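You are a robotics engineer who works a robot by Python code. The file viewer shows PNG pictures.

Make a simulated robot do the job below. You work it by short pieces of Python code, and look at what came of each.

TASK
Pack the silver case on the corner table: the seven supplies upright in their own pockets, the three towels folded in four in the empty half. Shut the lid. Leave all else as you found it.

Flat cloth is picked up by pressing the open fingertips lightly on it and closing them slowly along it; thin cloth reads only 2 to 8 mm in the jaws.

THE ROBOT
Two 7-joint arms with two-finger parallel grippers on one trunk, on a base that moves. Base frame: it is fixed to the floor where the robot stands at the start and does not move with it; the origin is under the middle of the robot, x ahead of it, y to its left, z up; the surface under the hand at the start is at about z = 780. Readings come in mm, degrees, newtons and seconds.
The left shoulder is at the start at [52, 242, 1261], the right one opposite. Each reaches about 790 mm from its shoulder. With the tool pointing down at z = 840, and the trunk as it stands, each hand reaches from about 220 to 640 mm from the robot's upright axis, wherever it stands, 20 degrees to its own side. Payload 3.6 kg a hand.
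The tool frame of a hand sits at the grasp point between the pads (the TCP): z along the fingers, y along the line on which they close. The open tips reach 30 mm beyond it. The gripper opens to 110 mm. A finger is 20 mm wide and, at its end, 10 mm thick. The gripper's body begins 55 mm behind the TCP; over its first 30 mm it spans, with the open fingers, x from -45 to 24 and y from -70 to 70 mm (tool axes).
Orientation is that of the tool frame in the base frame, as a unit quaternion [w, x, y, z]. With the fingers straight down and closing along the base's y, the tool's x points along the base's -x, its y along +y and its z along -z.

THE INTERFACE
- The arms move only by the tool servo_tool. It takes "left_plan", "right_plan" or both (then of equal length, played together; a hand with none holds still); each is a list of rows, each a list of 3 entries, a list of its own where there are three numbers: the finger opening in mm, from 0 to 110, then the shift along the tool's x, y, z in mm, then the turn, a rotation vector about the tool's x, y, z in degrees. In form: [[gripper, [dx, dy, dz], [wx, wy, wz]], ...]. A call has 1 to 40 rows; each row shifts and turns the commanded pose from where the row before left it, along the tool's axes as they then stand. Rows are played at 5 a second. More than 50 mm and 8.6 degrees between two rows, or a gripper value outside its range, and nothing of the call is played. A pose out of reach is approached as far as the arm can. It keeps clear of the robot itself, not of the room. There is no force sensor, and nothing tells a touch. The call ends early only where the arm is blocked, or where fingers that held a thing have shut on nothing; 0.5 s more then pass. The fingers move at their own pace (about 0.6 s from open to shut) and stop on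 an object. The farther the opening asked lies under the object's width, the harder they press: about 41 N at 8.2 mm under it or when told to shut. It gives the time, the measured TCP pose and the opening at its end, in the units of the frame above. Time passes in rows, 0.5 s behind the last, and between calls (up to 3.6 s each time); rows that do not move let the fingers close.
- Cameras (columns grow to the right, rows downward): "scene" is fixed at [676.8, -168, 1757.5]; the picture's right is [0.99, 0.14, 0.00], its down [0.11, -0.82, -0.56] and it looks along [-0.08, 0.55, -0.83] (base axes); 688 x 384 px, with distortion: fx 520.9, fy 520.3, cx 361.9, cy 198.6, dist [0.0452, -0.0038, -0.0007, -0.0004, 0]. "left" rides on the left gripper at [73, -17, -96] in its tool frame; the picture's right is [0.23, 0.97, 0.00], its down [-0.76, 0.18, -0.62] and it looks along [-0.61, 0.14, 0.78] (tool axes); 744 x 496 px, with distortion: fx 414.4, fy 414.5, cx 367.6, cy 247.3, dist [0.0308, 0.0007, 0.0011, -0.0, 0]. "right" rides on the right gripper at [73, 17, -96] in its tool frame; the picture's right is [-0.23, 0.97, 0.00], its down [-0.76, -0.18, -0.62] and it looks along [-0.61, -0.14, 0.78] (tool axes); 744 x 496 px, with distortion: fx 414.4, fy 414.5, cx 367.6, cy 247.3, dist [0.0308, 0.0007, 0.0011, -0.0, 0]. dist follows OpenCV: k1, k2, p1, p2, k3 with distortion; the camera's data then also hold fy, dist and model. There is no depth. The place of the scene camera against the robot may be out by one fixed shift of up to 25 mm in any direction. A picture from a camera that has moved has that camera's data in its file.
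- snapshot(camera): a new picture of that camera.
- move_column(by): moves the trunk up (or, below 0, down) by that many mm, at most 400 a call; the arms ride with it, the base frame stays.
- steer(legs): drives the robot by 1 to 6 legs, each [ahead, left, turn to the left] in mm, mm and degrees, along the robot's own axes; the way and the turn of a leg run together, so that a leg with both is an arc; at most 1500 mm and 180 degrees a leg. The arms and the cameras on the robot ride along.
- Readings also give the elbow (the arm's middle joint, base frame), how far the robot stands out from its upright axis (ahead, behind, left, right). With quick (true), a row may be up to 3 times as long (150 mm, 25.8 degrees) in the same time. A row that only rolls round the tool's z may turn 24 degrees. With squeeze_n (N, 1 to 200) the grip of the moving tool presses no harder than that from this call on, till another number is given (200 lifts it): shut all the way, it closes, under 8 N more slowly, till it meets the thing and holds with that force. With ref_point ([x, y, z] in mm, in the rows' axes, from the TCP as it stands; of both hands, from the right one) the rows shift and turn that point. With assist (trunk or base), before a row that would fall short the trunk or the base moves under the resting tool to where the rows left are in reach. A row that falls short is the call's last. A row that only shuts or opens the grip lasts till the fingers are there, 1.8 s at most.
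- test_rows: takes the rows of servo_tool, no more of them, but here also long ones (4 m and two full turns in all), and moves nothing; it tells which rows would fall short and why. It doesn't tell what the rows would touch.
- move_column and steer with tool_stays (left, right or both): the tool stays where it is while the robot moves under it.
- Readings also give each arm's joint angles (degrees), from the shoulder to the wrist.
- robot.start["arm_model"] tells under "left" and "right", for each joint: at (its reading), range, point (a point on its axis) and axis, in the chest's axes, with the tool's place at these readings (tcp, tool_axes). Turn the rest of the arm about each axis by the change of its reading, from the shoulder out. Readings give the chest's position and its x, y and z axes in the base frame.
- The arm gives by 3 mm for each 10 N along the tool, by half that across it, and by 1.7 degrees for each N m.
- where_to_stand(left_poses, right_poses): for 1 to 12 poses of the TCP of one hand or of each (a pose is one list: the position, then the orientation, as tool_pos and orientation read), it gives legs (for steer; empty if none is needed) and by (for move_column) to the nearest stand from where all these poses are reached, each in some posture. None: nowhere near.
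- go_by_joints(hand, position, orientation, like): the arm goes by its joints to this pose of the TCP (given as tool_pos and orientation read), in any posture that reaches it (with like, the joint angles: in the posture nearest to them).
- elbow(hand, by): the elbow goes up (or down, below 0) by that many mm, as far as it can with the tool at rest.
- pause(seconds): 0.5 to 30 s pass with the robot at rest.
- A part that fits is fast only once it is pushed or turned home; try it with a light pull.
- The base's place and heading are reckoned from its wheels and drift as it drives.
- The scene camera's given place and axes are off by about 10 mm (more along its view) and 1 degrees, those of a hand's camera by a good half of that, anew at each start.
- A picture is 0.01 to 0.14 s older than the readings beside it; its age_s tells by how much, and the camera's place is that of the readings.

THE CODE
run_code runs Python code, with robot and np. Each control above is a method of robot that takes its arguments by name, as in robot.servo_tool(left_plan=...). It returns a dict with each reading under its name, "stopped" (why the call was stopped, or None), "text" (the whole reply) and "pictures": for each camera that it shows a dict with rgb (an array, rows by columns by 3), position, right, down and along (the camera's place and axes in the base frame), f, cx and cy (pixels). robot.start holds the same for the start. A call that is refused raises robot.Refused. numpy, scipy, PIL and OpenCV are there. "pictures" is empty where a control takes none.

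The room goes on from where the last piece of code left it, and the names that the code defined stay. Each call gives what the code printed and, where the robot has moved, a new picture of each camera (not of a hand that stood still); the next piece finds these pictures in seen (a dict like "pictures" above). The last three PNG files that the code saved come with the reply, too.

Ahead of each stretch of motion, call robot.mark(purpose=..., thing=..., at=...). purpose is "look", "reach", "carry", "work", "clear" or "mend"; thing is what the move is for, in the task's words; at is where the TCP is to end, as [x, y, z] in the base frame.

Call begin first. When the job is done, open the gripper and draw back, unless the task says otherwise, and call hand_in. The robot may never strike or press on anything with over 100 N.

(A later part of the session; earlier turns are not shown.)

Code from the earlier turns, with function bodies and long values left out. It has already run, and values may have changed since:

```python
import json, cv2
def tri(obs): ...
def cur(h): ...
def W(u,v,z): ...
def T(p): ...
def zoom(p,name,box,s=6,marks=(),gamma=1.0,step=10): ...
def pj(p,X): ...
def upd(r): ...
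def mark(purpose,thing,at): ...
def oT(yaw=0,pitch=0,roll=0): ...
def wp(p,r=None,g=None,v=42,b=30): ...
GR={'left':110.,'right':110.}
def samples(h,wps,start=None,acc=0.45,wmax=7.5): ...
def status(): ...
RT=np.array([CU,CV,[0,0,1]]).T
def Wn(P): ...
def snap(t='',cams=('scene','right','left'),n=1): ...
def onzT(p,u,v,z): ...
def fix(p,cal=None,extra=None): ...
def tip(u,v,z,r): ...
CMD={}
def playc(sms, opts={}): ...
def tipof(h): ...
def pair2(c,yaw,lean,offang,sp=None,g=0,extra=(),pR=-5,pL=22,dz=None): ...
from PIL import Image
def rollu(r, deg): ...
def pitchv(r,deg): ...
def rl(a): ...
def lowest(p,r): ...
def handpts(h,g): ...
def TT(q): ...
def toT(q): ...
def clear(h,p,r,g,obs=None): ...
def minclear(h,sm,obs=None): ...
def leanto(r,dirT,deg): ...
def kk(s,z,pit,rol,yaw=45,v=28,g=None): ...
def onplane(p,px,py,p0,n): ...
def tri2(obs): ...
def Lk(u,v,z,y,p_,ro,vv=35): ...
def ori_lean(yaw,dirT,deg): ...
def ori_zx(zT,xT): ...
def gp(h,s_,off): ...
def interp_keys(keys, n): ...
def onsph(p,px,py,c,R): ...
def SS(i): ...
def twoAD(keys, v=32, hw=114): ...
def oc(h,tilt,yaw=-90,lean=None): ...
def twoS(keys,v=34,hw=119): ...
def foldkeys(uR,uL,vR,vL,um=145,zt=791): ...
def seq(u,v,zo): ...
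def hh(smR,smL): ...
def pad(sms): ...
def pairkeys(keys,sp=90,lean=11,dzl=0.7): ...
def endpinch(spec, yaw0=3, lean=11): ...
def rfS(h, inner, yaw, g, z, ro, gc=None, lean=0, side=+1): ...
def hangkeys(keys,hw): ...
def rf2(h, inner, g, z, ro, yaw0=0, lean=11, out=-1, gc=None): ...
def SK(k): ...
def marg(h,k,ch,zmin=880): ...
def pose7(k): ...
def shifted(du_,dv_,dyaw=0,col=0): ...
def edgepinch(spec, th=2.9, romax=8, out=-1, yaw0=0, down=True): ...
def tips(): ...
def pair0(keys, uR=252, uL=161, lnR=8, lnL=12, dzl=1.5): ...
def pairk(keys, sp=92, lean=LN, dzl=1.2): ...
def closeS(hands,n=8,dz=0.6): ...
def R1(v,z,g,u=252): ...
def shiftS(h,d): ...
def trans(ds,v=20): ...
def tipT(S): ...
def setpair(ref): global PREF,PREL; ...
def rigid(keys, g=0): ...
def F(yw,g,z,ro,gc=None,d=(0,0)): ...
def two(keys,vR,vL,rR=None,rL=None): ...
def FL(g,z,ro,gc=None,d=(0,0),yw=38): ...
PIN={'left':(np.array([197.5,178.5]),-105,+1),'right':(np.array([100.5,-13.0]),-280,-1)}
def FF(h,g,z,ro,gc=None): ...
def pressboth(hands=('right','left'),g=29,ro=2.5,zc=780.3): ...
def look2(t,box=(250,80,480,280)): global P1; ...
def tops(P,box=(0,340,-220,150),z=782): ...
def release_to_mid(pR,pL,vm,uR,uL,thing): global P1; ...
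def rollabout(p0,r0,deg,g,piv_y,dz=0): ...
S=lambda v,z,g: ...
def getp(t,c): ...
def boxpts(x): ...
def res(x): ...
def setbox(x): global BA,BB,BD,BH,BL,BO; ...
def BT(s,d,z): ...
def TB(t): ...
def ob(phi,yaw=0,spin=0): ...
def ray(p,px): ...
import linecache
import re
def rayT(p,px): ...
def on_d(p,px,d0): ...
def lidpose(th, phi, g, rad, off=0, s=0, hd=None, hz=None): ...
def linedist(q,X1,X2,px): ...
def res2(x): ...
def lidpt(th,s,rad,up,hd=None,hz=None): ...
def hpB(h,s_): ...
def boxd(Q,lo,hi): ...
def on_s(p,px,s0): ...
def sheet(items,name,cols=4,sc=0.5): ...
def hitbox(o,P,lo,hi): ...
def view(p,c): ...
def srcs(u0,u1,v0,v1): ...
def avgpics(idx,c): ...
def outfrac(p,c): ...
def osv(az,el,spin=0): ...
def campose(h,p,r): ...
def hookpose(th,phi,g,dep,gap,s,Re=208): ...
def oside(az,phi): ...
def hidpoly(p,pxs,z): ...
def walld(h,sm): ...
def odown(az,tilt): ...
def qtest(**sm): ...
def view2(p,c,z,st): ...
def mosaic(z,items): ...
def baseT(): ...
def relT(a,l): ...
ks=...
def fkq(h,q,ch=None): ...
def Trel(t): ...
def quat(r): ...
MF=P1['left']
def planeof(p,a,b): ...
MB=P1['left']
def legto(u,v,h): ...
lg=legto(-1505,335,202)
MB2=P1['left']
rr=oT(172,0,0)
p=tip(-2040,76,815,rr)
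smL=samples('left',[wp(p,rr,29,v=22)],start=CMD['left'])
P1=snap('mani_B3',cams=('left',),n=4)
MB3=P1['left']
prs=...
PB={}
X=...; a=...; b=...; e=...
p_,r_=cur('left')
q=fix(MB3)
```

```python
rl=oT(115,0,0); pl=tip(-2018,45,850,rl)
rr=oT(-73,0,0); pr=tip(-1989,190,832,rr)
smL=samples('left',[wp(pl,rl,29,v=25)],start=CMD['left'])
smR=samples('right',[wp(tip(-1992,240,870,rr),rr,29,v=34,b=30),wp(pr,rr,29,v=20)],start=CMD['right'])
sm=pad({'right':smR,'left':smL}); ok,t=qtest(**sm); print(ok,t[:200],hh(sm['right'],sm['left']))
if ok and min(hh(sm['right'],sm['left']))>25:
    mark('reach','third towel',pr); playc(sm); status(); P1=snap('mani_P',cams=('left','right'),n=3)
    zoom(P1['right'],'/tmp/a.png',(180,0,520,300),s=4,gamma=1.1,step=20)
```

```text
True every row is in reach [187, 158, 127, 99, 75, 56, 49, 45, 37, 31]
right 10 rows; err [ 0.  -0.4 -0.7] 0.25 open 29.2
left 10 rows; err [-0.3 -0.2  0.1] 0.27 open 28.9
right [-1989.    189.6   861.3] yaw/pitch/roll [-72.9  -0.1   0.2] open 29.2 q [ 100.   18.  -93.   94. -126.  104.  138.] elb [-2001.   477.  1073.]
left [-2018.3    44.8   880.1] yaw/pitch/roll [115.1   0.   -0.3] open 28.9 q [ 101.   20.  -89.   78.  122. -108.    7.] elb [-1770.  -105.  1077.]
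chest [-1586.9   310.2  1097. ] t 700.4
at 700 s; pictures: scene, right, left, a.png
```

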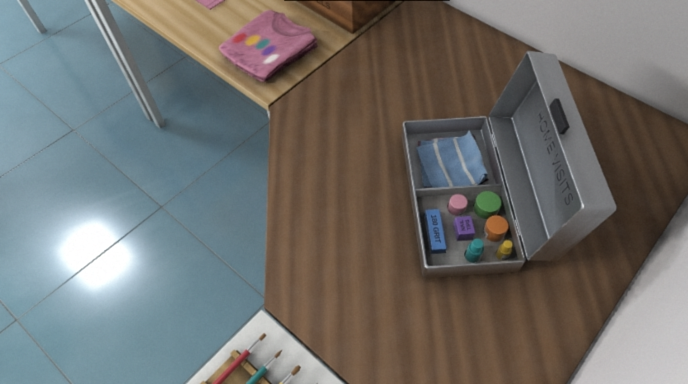

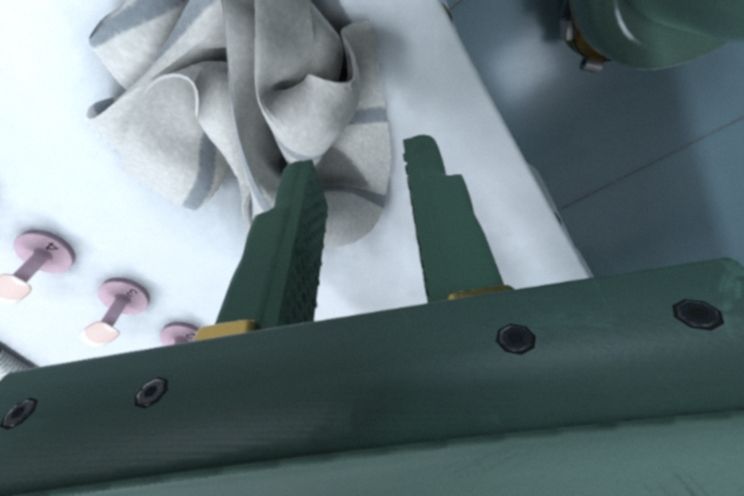

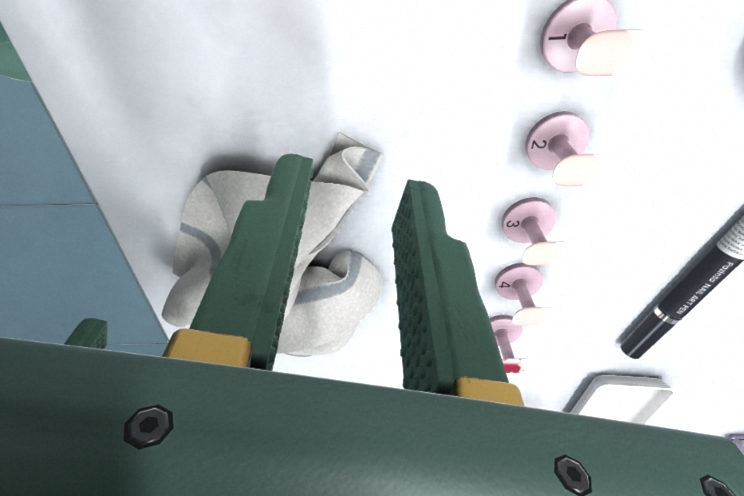

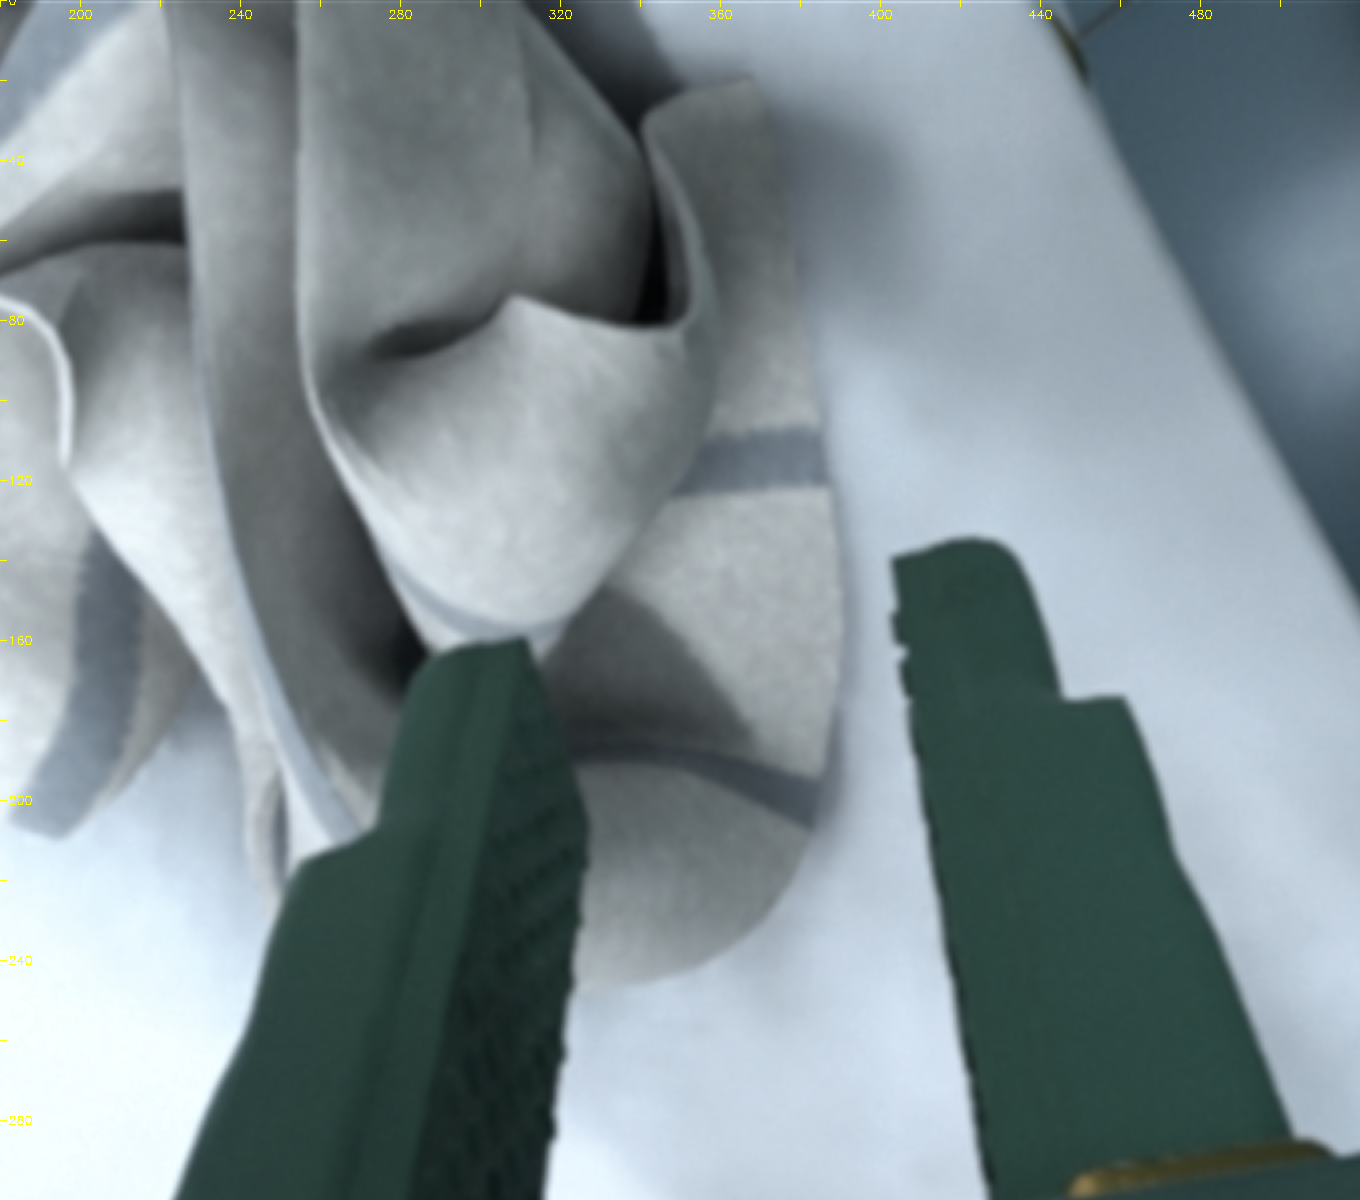

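```python
RP=P1['right']; LP=P1['left']
for px in((368,19),(381,80),(385,106),(387,121.5),(390,160),(383,200),(355,110),(445,10),(590,275)): print(px,np.round(onzT(RP,*px,746),1))
X,e=tri([(fix(RP),385,106),(fix(LP),180,231)]); print(np.round(T(X),1),e)
X,e=tri([(fix(RP),368,19),(fix(LP),173,272)]); print(np.round(T(X),1),e)
RTm=RT
hemP=(onzT(RP,385,106,746)+onzT(RP,387,121.5,746))[:2]/2; hd_=onzT(RP,381,80,746)[:2]-onzT(RP,390,160,746)[:2]; hd_/=np.linalg.norm(hd_); print(hemP,np.degrees(np.arctan2(hd_[1],hd_[0])))
inw=np.array([-hd_[1],hd_[0]]); innerR=hemP+3*hd_+18*inw; ywR=np.degrees(np.arctan2(hd_[1],hd_[0]))-180
PIN['right']=(innerR,ywR,-1); print(PIN['right'],tipT(FF('right',29,746,2.5)))
```

```text
(368, 19) [-1989.3   222.3   746. ]
(381, 80) [-1980.9   196.3   746. ]
(385, 106) [-1977.6   183.6   746. ]
(387, 121.5) [-1975.7   175.5   746. ]
(390, 160) [-1971.7   153.5   746. ]
(383, 200) [-1973.    126.9   746. ]
(355, 110) [-1992.9   180.4   746. ]
(445, 10) [-1955.1   228.3   746. ]
(590, 275) [-1824.2    76.1   746. ]
[-1979.1   185.6   751.8] [1.0667442473761592, 1.0667442473756972]
[-1990.    223.1   750.7] [0.550906747625332, 0.5509067476252327]
[-1976.6   179.5] 102.12062968972519
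(array([-1994.9,   178.7]), np.float64(-77.87937031027481), -1) [-1980.7   181.7   746. ]
at 700 s; pictures: none, as the robot has not moved
```

```python
innerR=hemP+9.5*hd_+18*inw+np.array([-0.7,0.5]); PIN['right']=(innerR,ywR,-1)
def FO(h,off,g,z,ro,gc=None):
    i_,yw,sd=PIN[h]; y=RT.T@oT(yw,0,0).apply([0,1,0]); e=sd*y[:2]
    return rfS(h,i_+off*e,yw,g,z,ro,gc=gc,side=sd)
smR=samples('right',[wp(*FO('right',-13,29,812,2.5),v=18,b=10),wp(*FO('right',-13,29,764,2.5),v=16,b=5),wp(*FO('right',0,29,758,2.5),v=7,b=0)],start=CMD['right'])+[FO('right',0,29,z,2.5) for z in(753,749,746.5)]
print(qtest(right=smR),min(hh(smR,[CMD['left']])))
playc({'right':smR}); tips(); P1=snap('mani_pressP',cams=('right',),n=3); zoom(P1['right'],'/tmp/a.png',(240,40,480,300),s=4,gamma=0.9);
```

```text
(True, 'every row is in reach') 30
right 11 rows; err [ 0.5 -0.5  5.6] 0.18 open 29.2
{'right': ([-1982.2, 188.0, 752.1], 29.2), 'left': ([-2017.5, 45.1, 850.5], 28.9)}
at 703 s; pictures: scene, right, a.png
```

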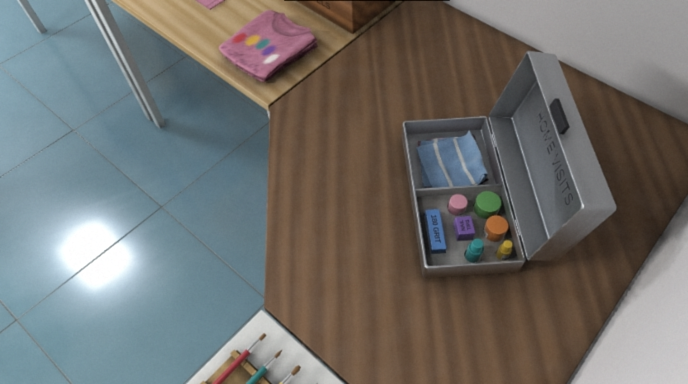

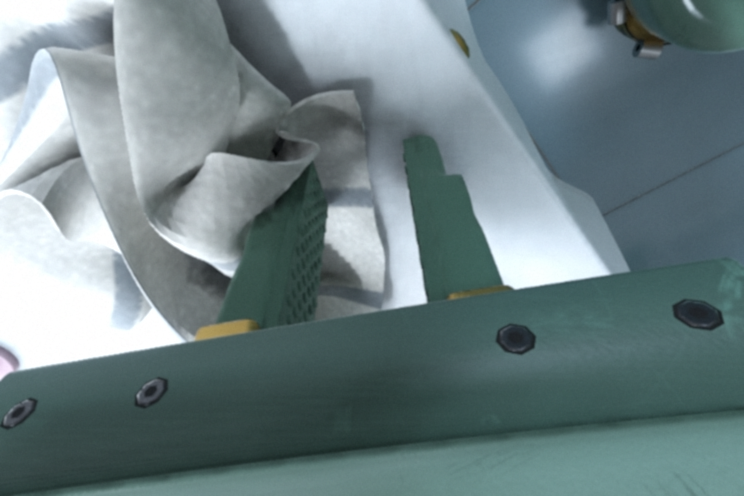

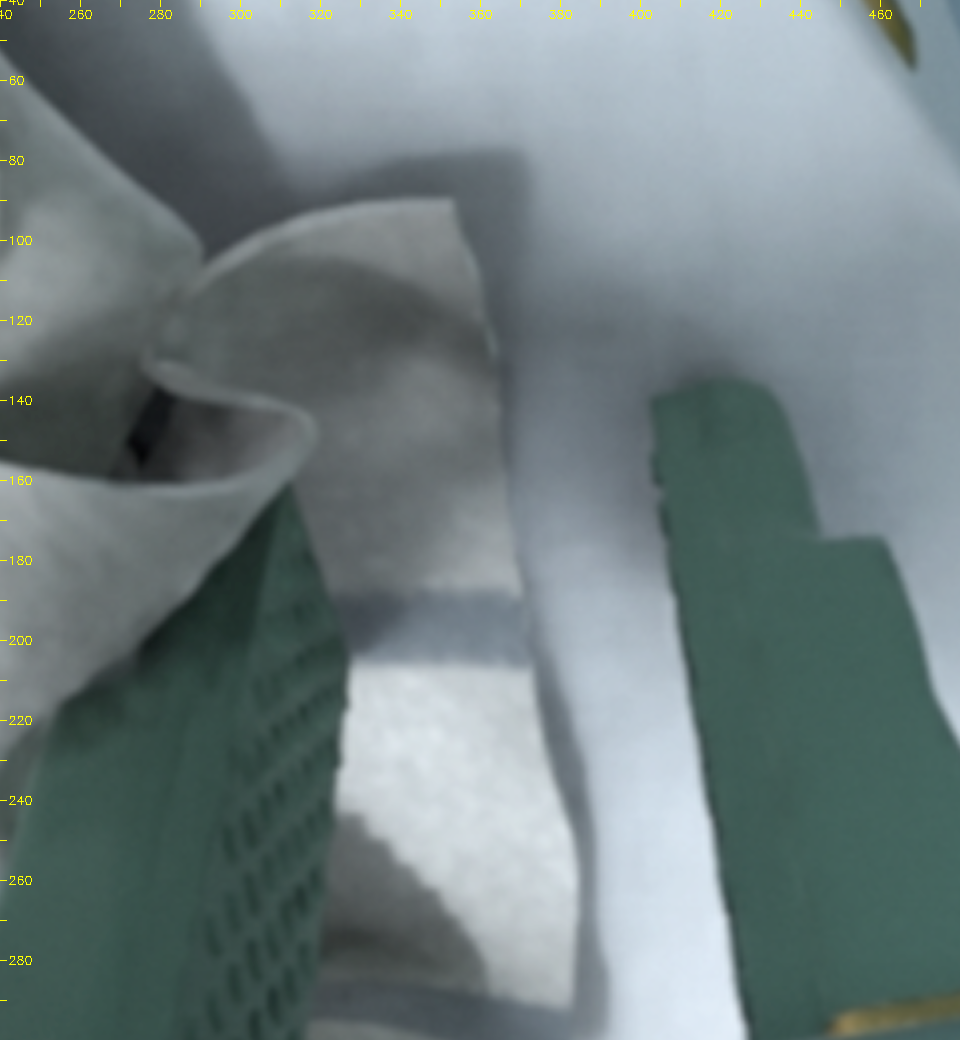

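```python
ZM=749.8
smR=[FF('right',29,ZM-0.5,3)]+[FF('right',g,ZM,ro) for g,ro in((25,3.5),(20,4.5),(16,5),(12,5.5))]
mark('work','third towel',smR[-1][0]); playc({'right':smR}); tips(); P1=snap('mani_sweepP',cams=('right',),n=3); zoom(P1['right'],'/tmp/a.png',(260,60,460,280),s=4.5,gamma=0.8);
```

```text
right 5 rows; err [ 3.2 -0.3  2.6] 0.62 open 11.7
{'right': ([-1987.6, 186.4, 752.4], 11.7), 'left': ([-2017.3, 45.1, 850.5], 28.9)}
at 704 s; pictures: scene, right, a.png
```

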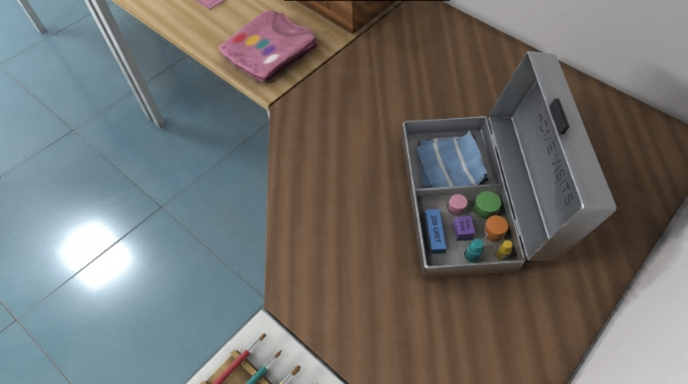

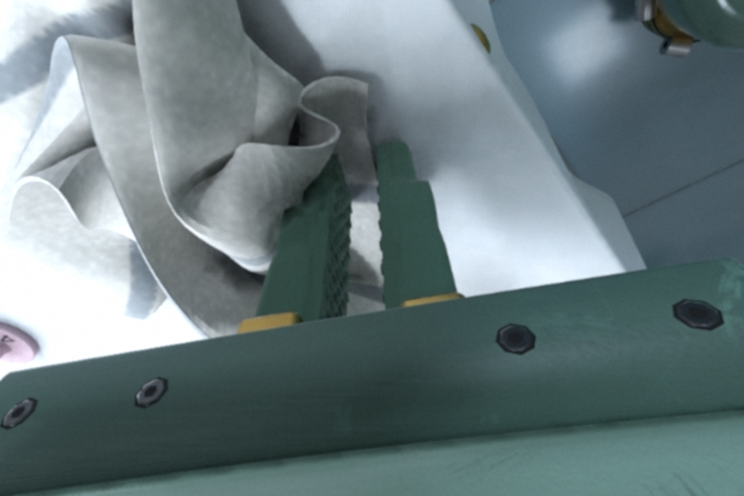

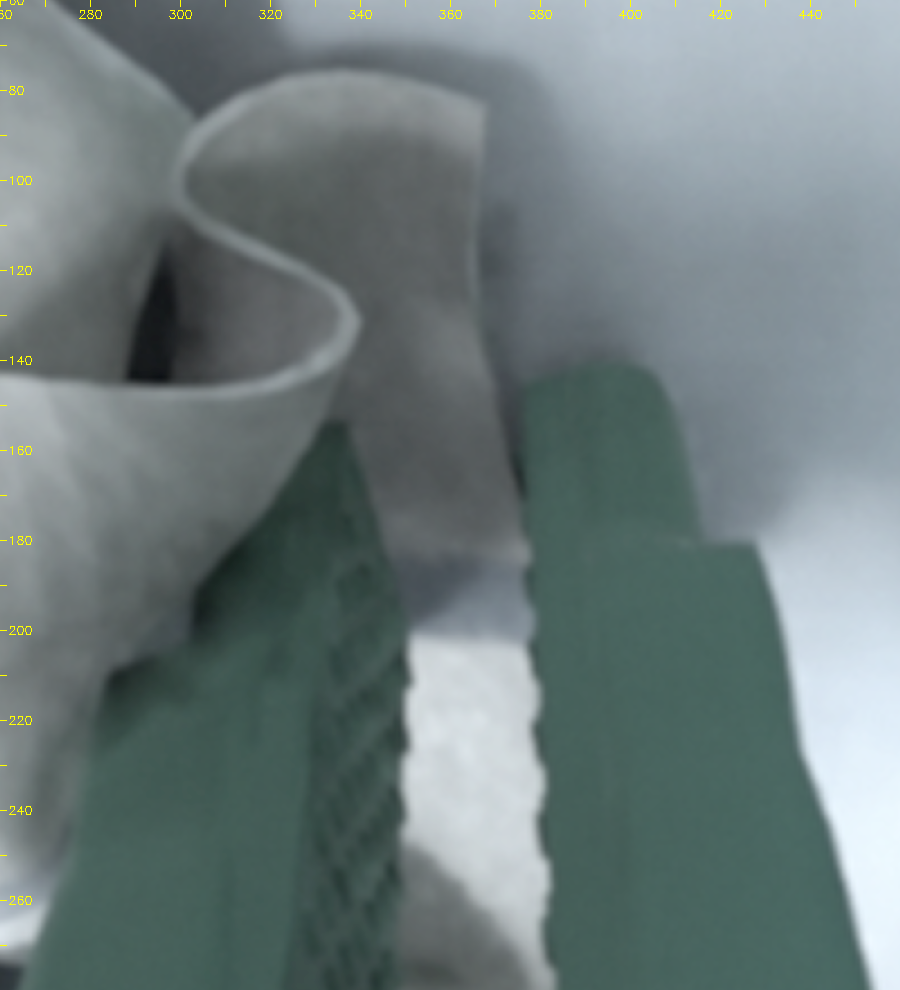

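```python
ims=[]
for t,c in(('press_blue','right'),('sweep_blue','right'),('scoop_blue','right'),('sweep_b3','right'),('peel_b3','right'),('sweepB','right')):
    o=zoom(getp(t,c),None,(280,70,440,260),s=3.1,gamma=0.75); cv2.putText(o,t,(10,o.shape[0]-10),0,0.7,(255,255,0),2); ims.append(o)
Image.fromarray(np.vstack([np.hstack(ims[:3]),np.hstack(ims[3:])])).save('/tmp/a.png')
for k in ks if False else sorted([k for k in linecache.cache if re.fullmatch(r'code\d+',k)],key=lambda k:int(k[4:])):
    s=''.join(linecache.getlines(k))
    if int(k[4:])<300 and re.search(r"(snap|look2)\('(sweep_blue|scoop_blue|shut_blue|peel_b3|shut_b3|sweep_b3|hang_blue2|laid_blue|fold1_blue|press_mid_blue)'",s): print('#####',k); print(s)
```

```text
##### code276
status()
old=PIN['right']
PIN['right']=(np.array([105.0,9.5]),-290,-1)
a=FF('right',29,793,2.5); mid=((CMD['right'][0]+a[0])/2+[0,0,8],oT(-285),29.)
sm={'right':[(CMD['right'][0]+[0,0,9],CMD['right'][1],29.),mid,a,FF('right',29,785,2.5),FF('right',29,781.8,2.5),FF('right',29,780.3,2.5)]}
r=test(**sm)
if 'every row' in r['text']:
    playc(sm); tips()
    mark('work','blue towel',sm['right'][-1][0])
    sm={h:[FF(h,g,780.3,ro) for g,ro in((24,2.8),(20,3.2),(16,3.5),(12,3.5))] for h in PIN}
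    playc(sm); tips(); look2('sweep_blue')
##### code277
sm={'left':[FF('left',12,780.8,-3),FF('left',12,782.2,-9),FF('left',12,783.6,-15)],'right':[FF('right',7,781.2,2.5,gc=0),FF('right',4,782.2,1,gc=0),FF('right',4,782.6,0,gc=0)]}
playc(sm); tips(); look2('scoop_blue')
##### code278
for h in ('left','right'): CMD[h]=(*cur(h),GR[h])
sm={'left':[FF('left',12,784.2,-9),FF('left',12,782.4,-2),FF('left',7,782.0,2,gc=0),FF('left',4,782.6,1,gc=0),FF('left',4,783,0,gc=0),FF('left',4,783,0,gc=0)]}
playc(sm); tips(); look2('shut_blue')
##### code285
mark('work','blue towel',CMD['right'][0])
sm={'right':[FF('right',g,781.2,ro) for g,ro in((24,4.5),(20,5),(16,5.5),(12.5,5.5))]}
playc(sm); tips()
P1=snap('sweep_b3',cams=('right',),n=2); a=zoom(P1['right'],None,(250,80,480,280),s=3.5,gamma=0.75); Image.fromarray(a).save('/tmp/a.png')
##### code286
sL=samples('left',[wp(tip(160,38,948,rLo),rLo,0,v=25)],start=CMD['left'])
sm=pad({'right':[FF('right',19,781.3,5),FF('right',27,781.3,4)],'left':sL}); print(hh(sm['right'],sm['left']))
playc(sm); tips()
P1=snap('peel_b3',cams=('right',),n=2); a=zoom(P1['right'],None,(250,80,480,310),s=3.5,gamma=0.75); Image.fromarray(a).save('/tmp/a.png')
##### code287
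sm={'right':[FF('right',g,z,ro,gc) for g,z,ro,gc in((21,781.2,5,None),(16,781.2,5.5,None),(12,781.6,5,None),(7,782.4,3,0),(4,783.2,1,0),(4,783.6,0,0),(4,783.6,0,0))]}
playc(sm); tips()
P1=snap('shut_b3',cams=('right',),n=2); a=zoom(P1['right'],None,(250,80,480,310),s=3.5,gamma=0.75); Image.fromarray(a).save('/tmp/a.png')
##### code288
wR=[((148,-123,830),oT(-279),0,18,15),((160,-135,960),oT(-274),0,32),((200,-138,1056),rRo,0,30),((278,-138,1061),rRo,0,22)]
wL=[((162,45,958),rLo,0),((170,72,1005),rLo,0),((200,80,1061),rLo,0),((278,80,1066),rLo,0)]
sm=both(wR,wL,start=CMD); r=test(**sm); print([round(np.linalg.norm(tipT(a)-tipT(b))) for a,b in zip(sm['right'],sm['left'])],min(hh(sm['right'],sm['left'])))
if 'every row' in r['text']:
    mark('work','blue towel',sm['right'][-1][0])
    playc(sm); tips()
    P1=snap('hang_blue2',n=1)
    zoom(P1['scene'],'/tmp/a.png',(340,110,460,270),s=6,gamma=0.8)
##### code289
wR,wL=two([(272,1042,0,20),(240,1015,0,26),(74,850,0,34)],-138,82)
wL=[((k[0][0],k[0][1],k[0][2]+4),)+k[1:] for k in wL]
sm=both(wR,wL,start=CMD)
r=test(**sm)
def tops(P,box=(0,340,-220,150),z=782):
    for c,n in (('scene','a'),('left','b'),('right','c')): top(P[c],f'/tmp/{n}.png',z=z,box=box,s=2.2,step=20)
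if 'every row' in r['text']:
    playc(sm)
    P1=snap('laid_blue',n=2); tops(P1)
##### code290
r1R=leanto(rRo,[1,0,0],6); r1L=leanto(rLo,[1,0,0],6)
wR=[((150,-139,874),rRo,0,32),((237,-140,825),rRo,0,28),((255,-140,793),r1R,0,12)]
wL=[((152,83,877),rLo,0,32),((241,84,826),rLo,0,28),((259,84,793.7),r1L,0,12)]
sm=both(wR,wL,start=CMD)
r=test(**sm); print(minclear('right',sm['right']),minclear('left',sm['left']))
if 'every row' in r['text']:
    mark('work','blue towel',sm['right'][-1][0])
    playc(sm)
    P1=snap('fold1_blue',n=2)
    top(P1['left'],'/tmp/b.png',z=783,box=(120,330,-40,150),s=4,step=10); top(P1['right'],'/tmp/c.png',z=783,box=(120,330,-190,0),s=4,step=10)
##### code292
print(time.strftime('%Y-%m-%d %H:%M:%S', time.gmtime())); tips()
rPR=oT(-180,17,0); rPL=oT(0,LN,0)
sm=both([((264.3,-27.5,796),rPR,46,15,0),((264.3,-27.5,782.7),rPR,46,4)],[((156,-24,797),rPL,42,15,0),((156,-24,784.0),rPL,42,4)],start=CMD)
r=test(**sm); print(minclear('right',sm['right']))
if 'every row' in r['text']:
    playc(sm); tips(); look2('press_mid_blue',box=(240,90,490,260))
at 704 s; pictures: a.png
```

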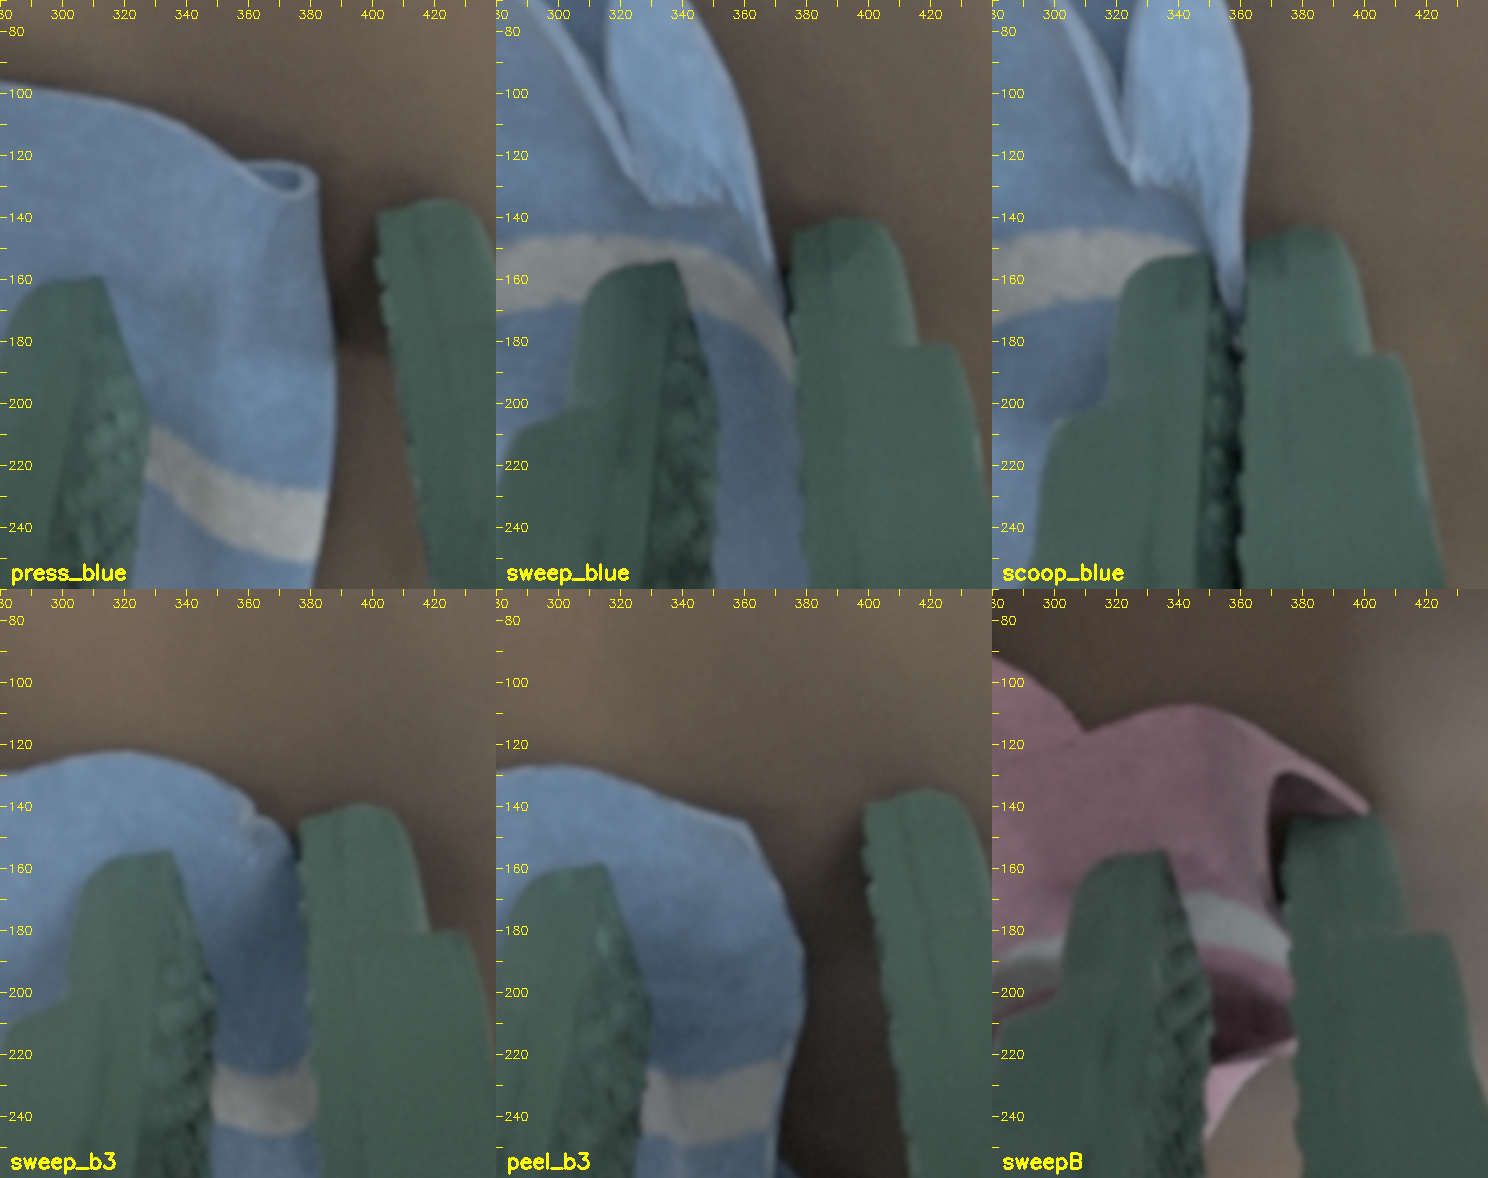

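```python
p_,r_=cur('right'); innow=T(p_+r_.apply([0,-5.85,30]))[:2]; print(innow,innerR)
PIN['right']=(innow+13*inw+2*hd_,ywR,-1)
smR=[FO('right',-13,14,756,4),FO('right',-13,22,759,3),FO('right',-8,30,759,2),FO('right',-2,33,758,2),FO('right',0,33,756,2),FO('right',0,33,752,2),FO('right',0,33,ZM,2)]
mark('mend','third towel',smR[-1][0]); playc({'right':smR}); tips(); P1=snap('mani_pressP2',cams=('right',),n=3); zoom(P1['right'],'/tmp/a.png',(260,60,460,280),s=4.5,gamma=0.8);
```

```text
[-1993.3   185.2] [-1996.9   185.5]
right 7 rows; err [ 0.2 -0.5  2.4] 0.31 open 32.8
{'right': ([-1990.2, 187.5, 752.2], 32.8), 'left': ([-2017.7, 44.8, 850.1], 28.9)}
at 706 s; pictures: scene, right, a.png
```

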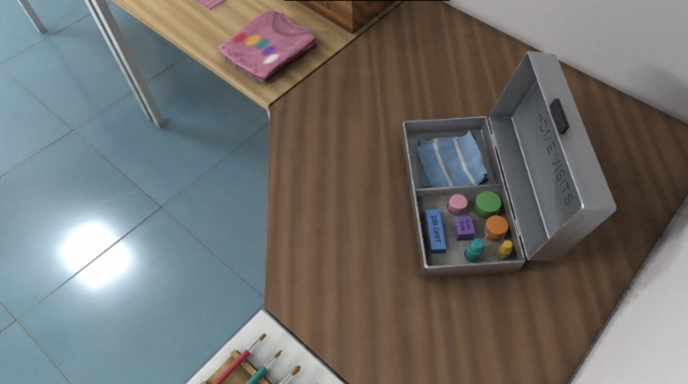

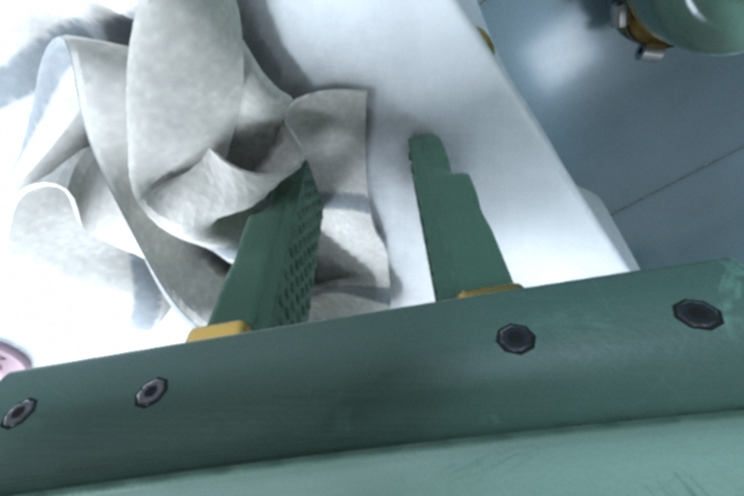

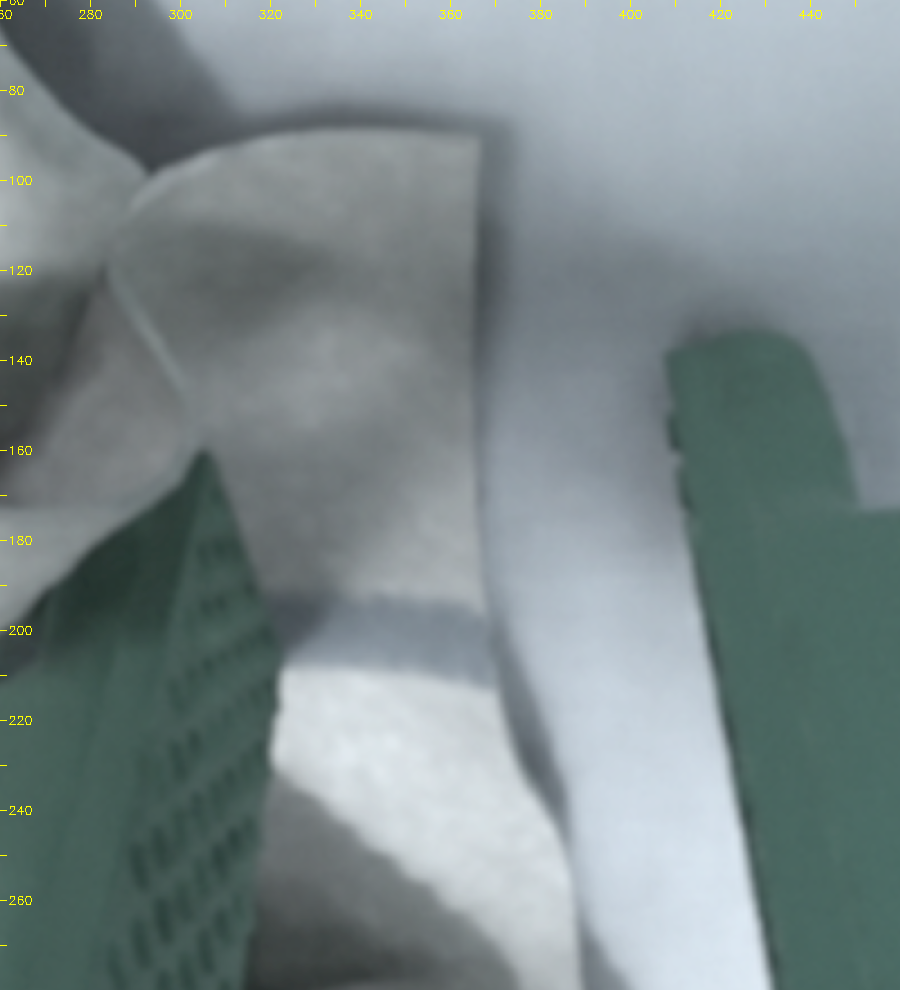

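```python
smR=[FF('right',g,ZM-0.4,ro) for g,ro in((27,2.2),(22,2.4),(17,2.6),(12,2.8))]
mark('work','third towel',smR[-1][0]); playc({'right':smR}); tips(); P1=snap('mani_sweepP2',cams=('right',),n=3); zoom(P1['right'],'/tmp/a.png',(260,60,460,280),s=4.5,gamma=0.8);
```

```text
right 4 rows; err [ 1.5 -0.9  2.8] 0.24 open 12.1
{'right': ([-1999.0, 184.8, 752.2], 12.1), 'left': ([-2017.6, 44.8, 850.0], 28.9)}
at 707 s; pictures: scene, right, a.png
```

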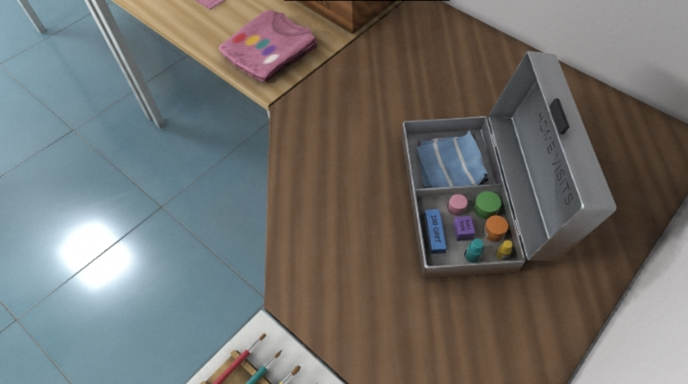

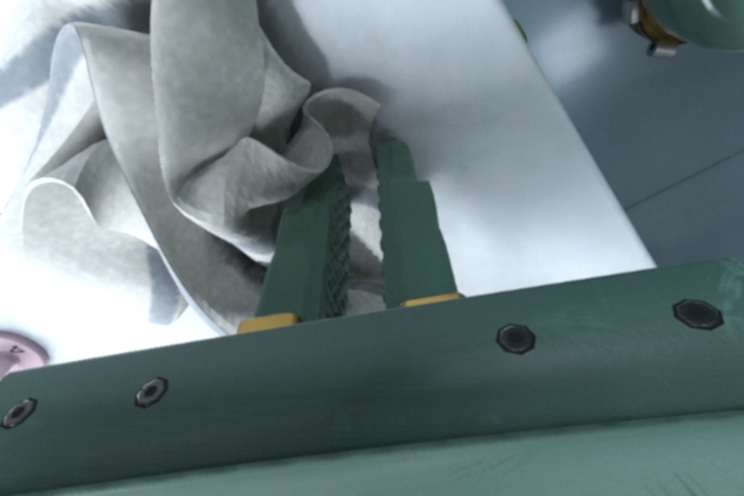

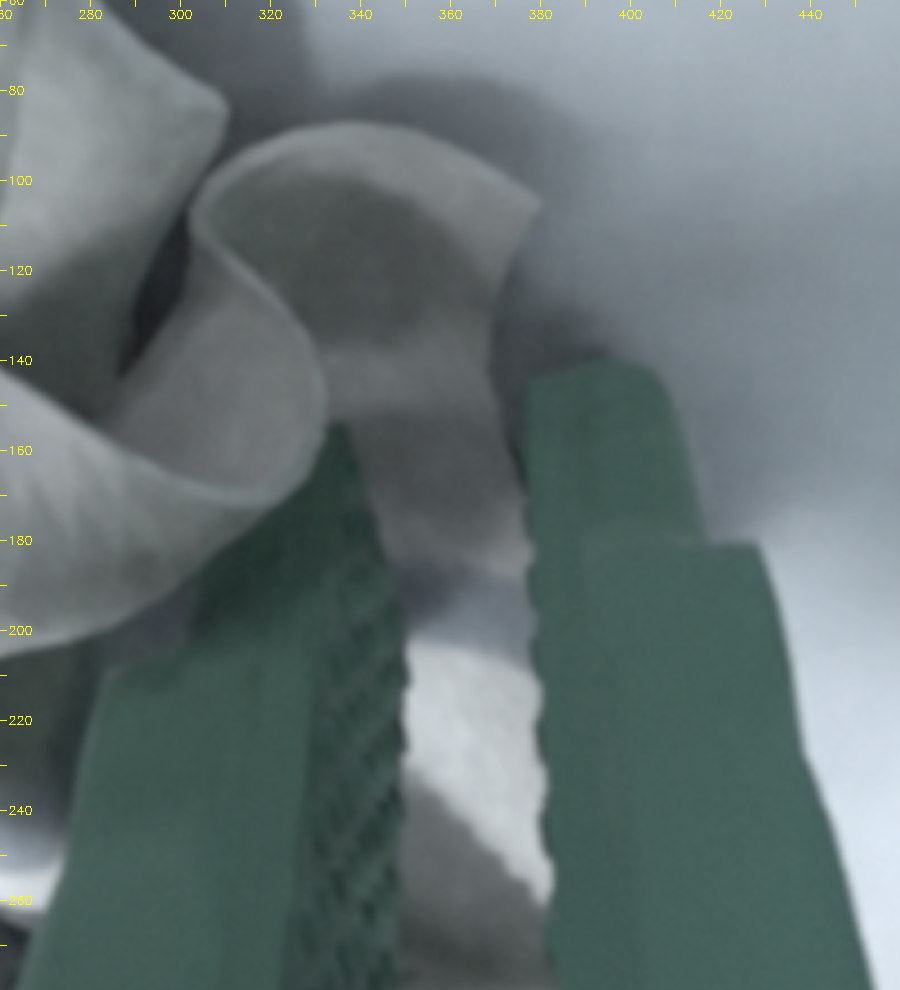

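```python
p_,r_=cur('right'); innow=T(p_+r_.apply([0,-6.05,30]))[:2]
PIN['right']=(innow+24*inw+5*hd_,ywR-4,-1)
smR=[FO('right',-24,14,756,3),FO('right',-23,24,759.5,2),FO('right',-16,34,759.5,2),FO('right',-8,40,759,1.5),FO('right',-1,42,758,1.5),FO('right',0,42,755,1.5),FO('right',0,42,751.5,1.5),FO('right',0,42,ZM,1.5)]
print(min(hh(smR,[CMD['left']])))
mark('mend','third towel',smR[-1][0]); playc({'right':smR}); tips(); P1=snap('mani_pressP3',cams=('right',),n=3); zoom(P1['right'],'/tmp/a.png',(240,60,470,280),s=4.2,gamma=0.8);
```

```text
30
right 8 rows; err [ 0.2 -0.5  3.5] 0.33 open 42.9
{'right': ([-2008.5, 186.0, 753.3], 42.9), 'left': ([-2017.6, 44.7, 850.1], 28.9)}
at 709 s; pictures: scene, right, a.png
```

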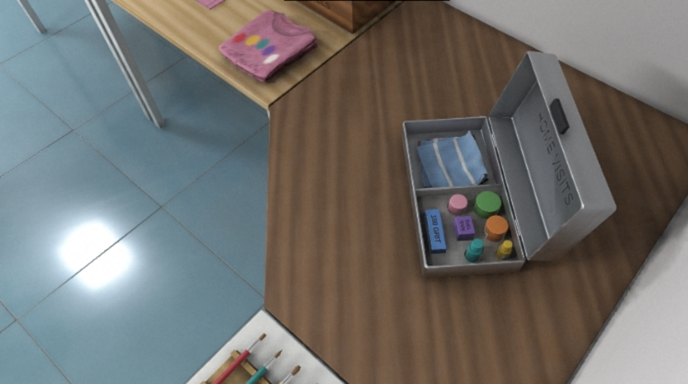

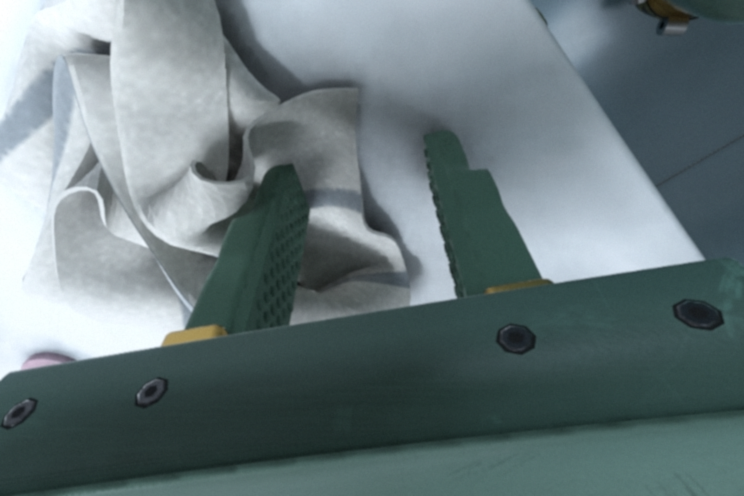

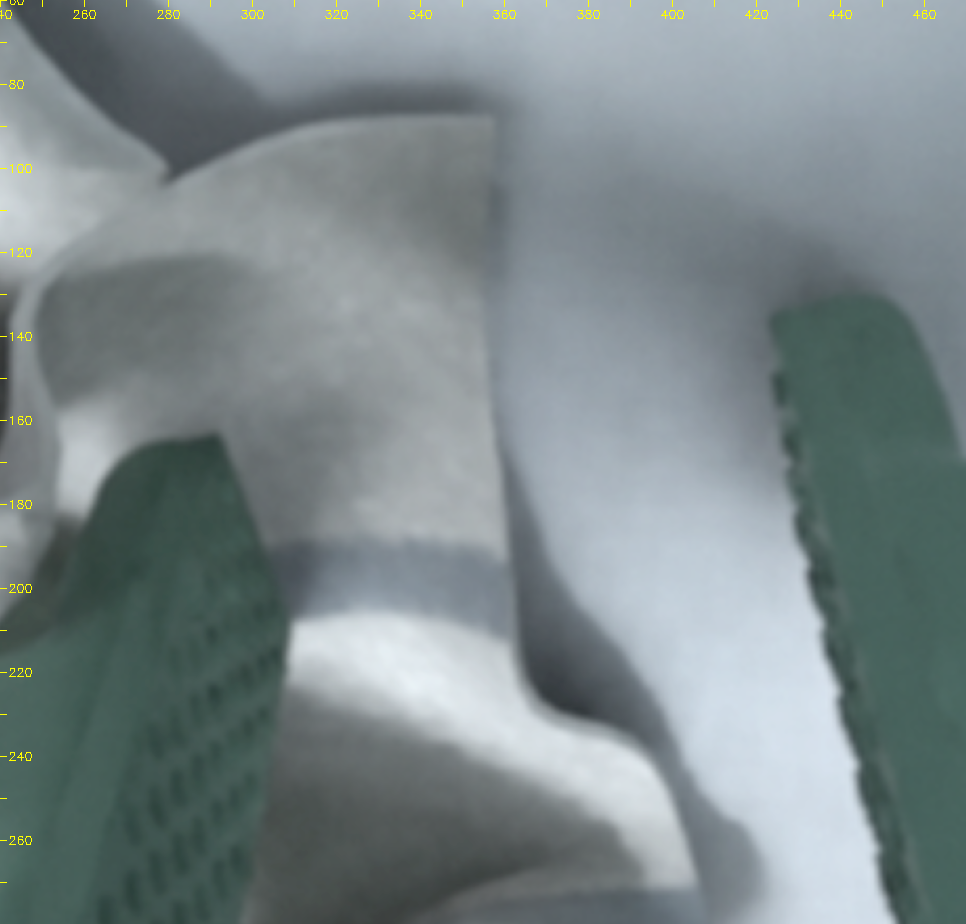

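```python
smR=[FF('right',g,z,ro) for g,z,ro in((35,ZM,1.8),(28,ZM,2.2),(22,ZM,2.5),(17,ZM+0.2,1.5))]
mark('work','third towel',smR[-1][0]); playc({'right':smR}); tips(); P1=snap('mani_sweepP3',cams=('right',),n=3); zoom(P1['right'],'/tmp/a.png',(260,60,460,280),s=4.5,gamma=0.8);
```

```text
right 4 rows; err [ 1.5 -0.3  2.4] 0.23 open 17.2
{'right': ([-2019.6, 184.3, 752.4], 17.2), 'left': ([-2017.6, 44.8, 850.1], 28.9)}
at 710 s; pictures: scene, right, a.png
```

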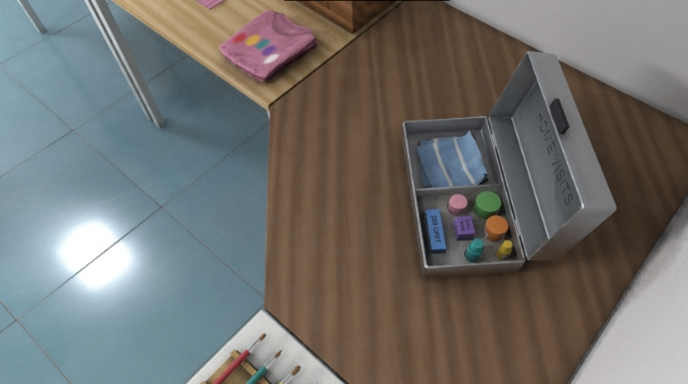

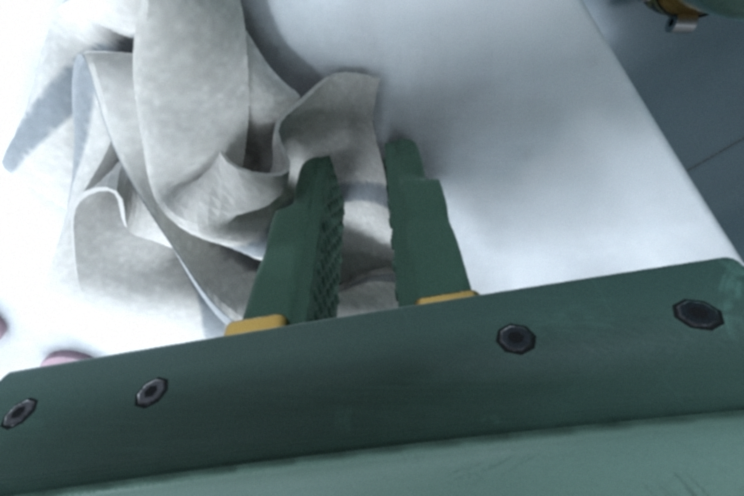

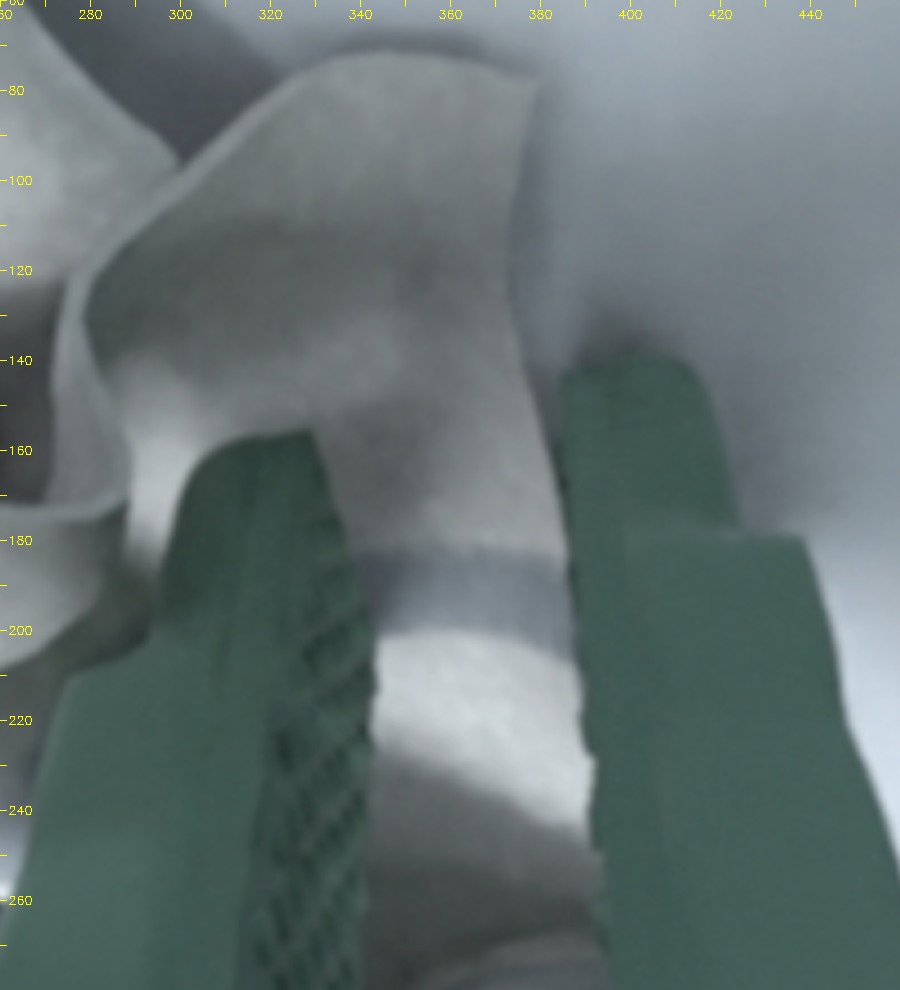

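```python
smR=[FF('right',g,ZM+0.2+(g/2+5)*np.sin(np.radians(-ro)),ro) for g,ro in((17,-5),(17,-12),(14,-18),(14,-22))]
print(min(hh(smR,[CMD['left']])),qtest(right=smR))
playc({'right':smR}); tips(); P1=snap('mani_scoopP',cams=('right',),n=3); zoom(P1['right'],'/tmp/a.png',(260,60,460,280),s=4.5,gamma=0.8);
```

```text
43 (True, 'every row is in reach')
right 4 rows; err [ 0.3 -0.8  4.6] 0.15 open 13.3
{'right': ([-2022.2, 183.4, 759.1], 13.3), 'left': ([-2017.4, 44.9, 850.2], 28.9)}
at 711 s; pictures: scene, right, a.png
```

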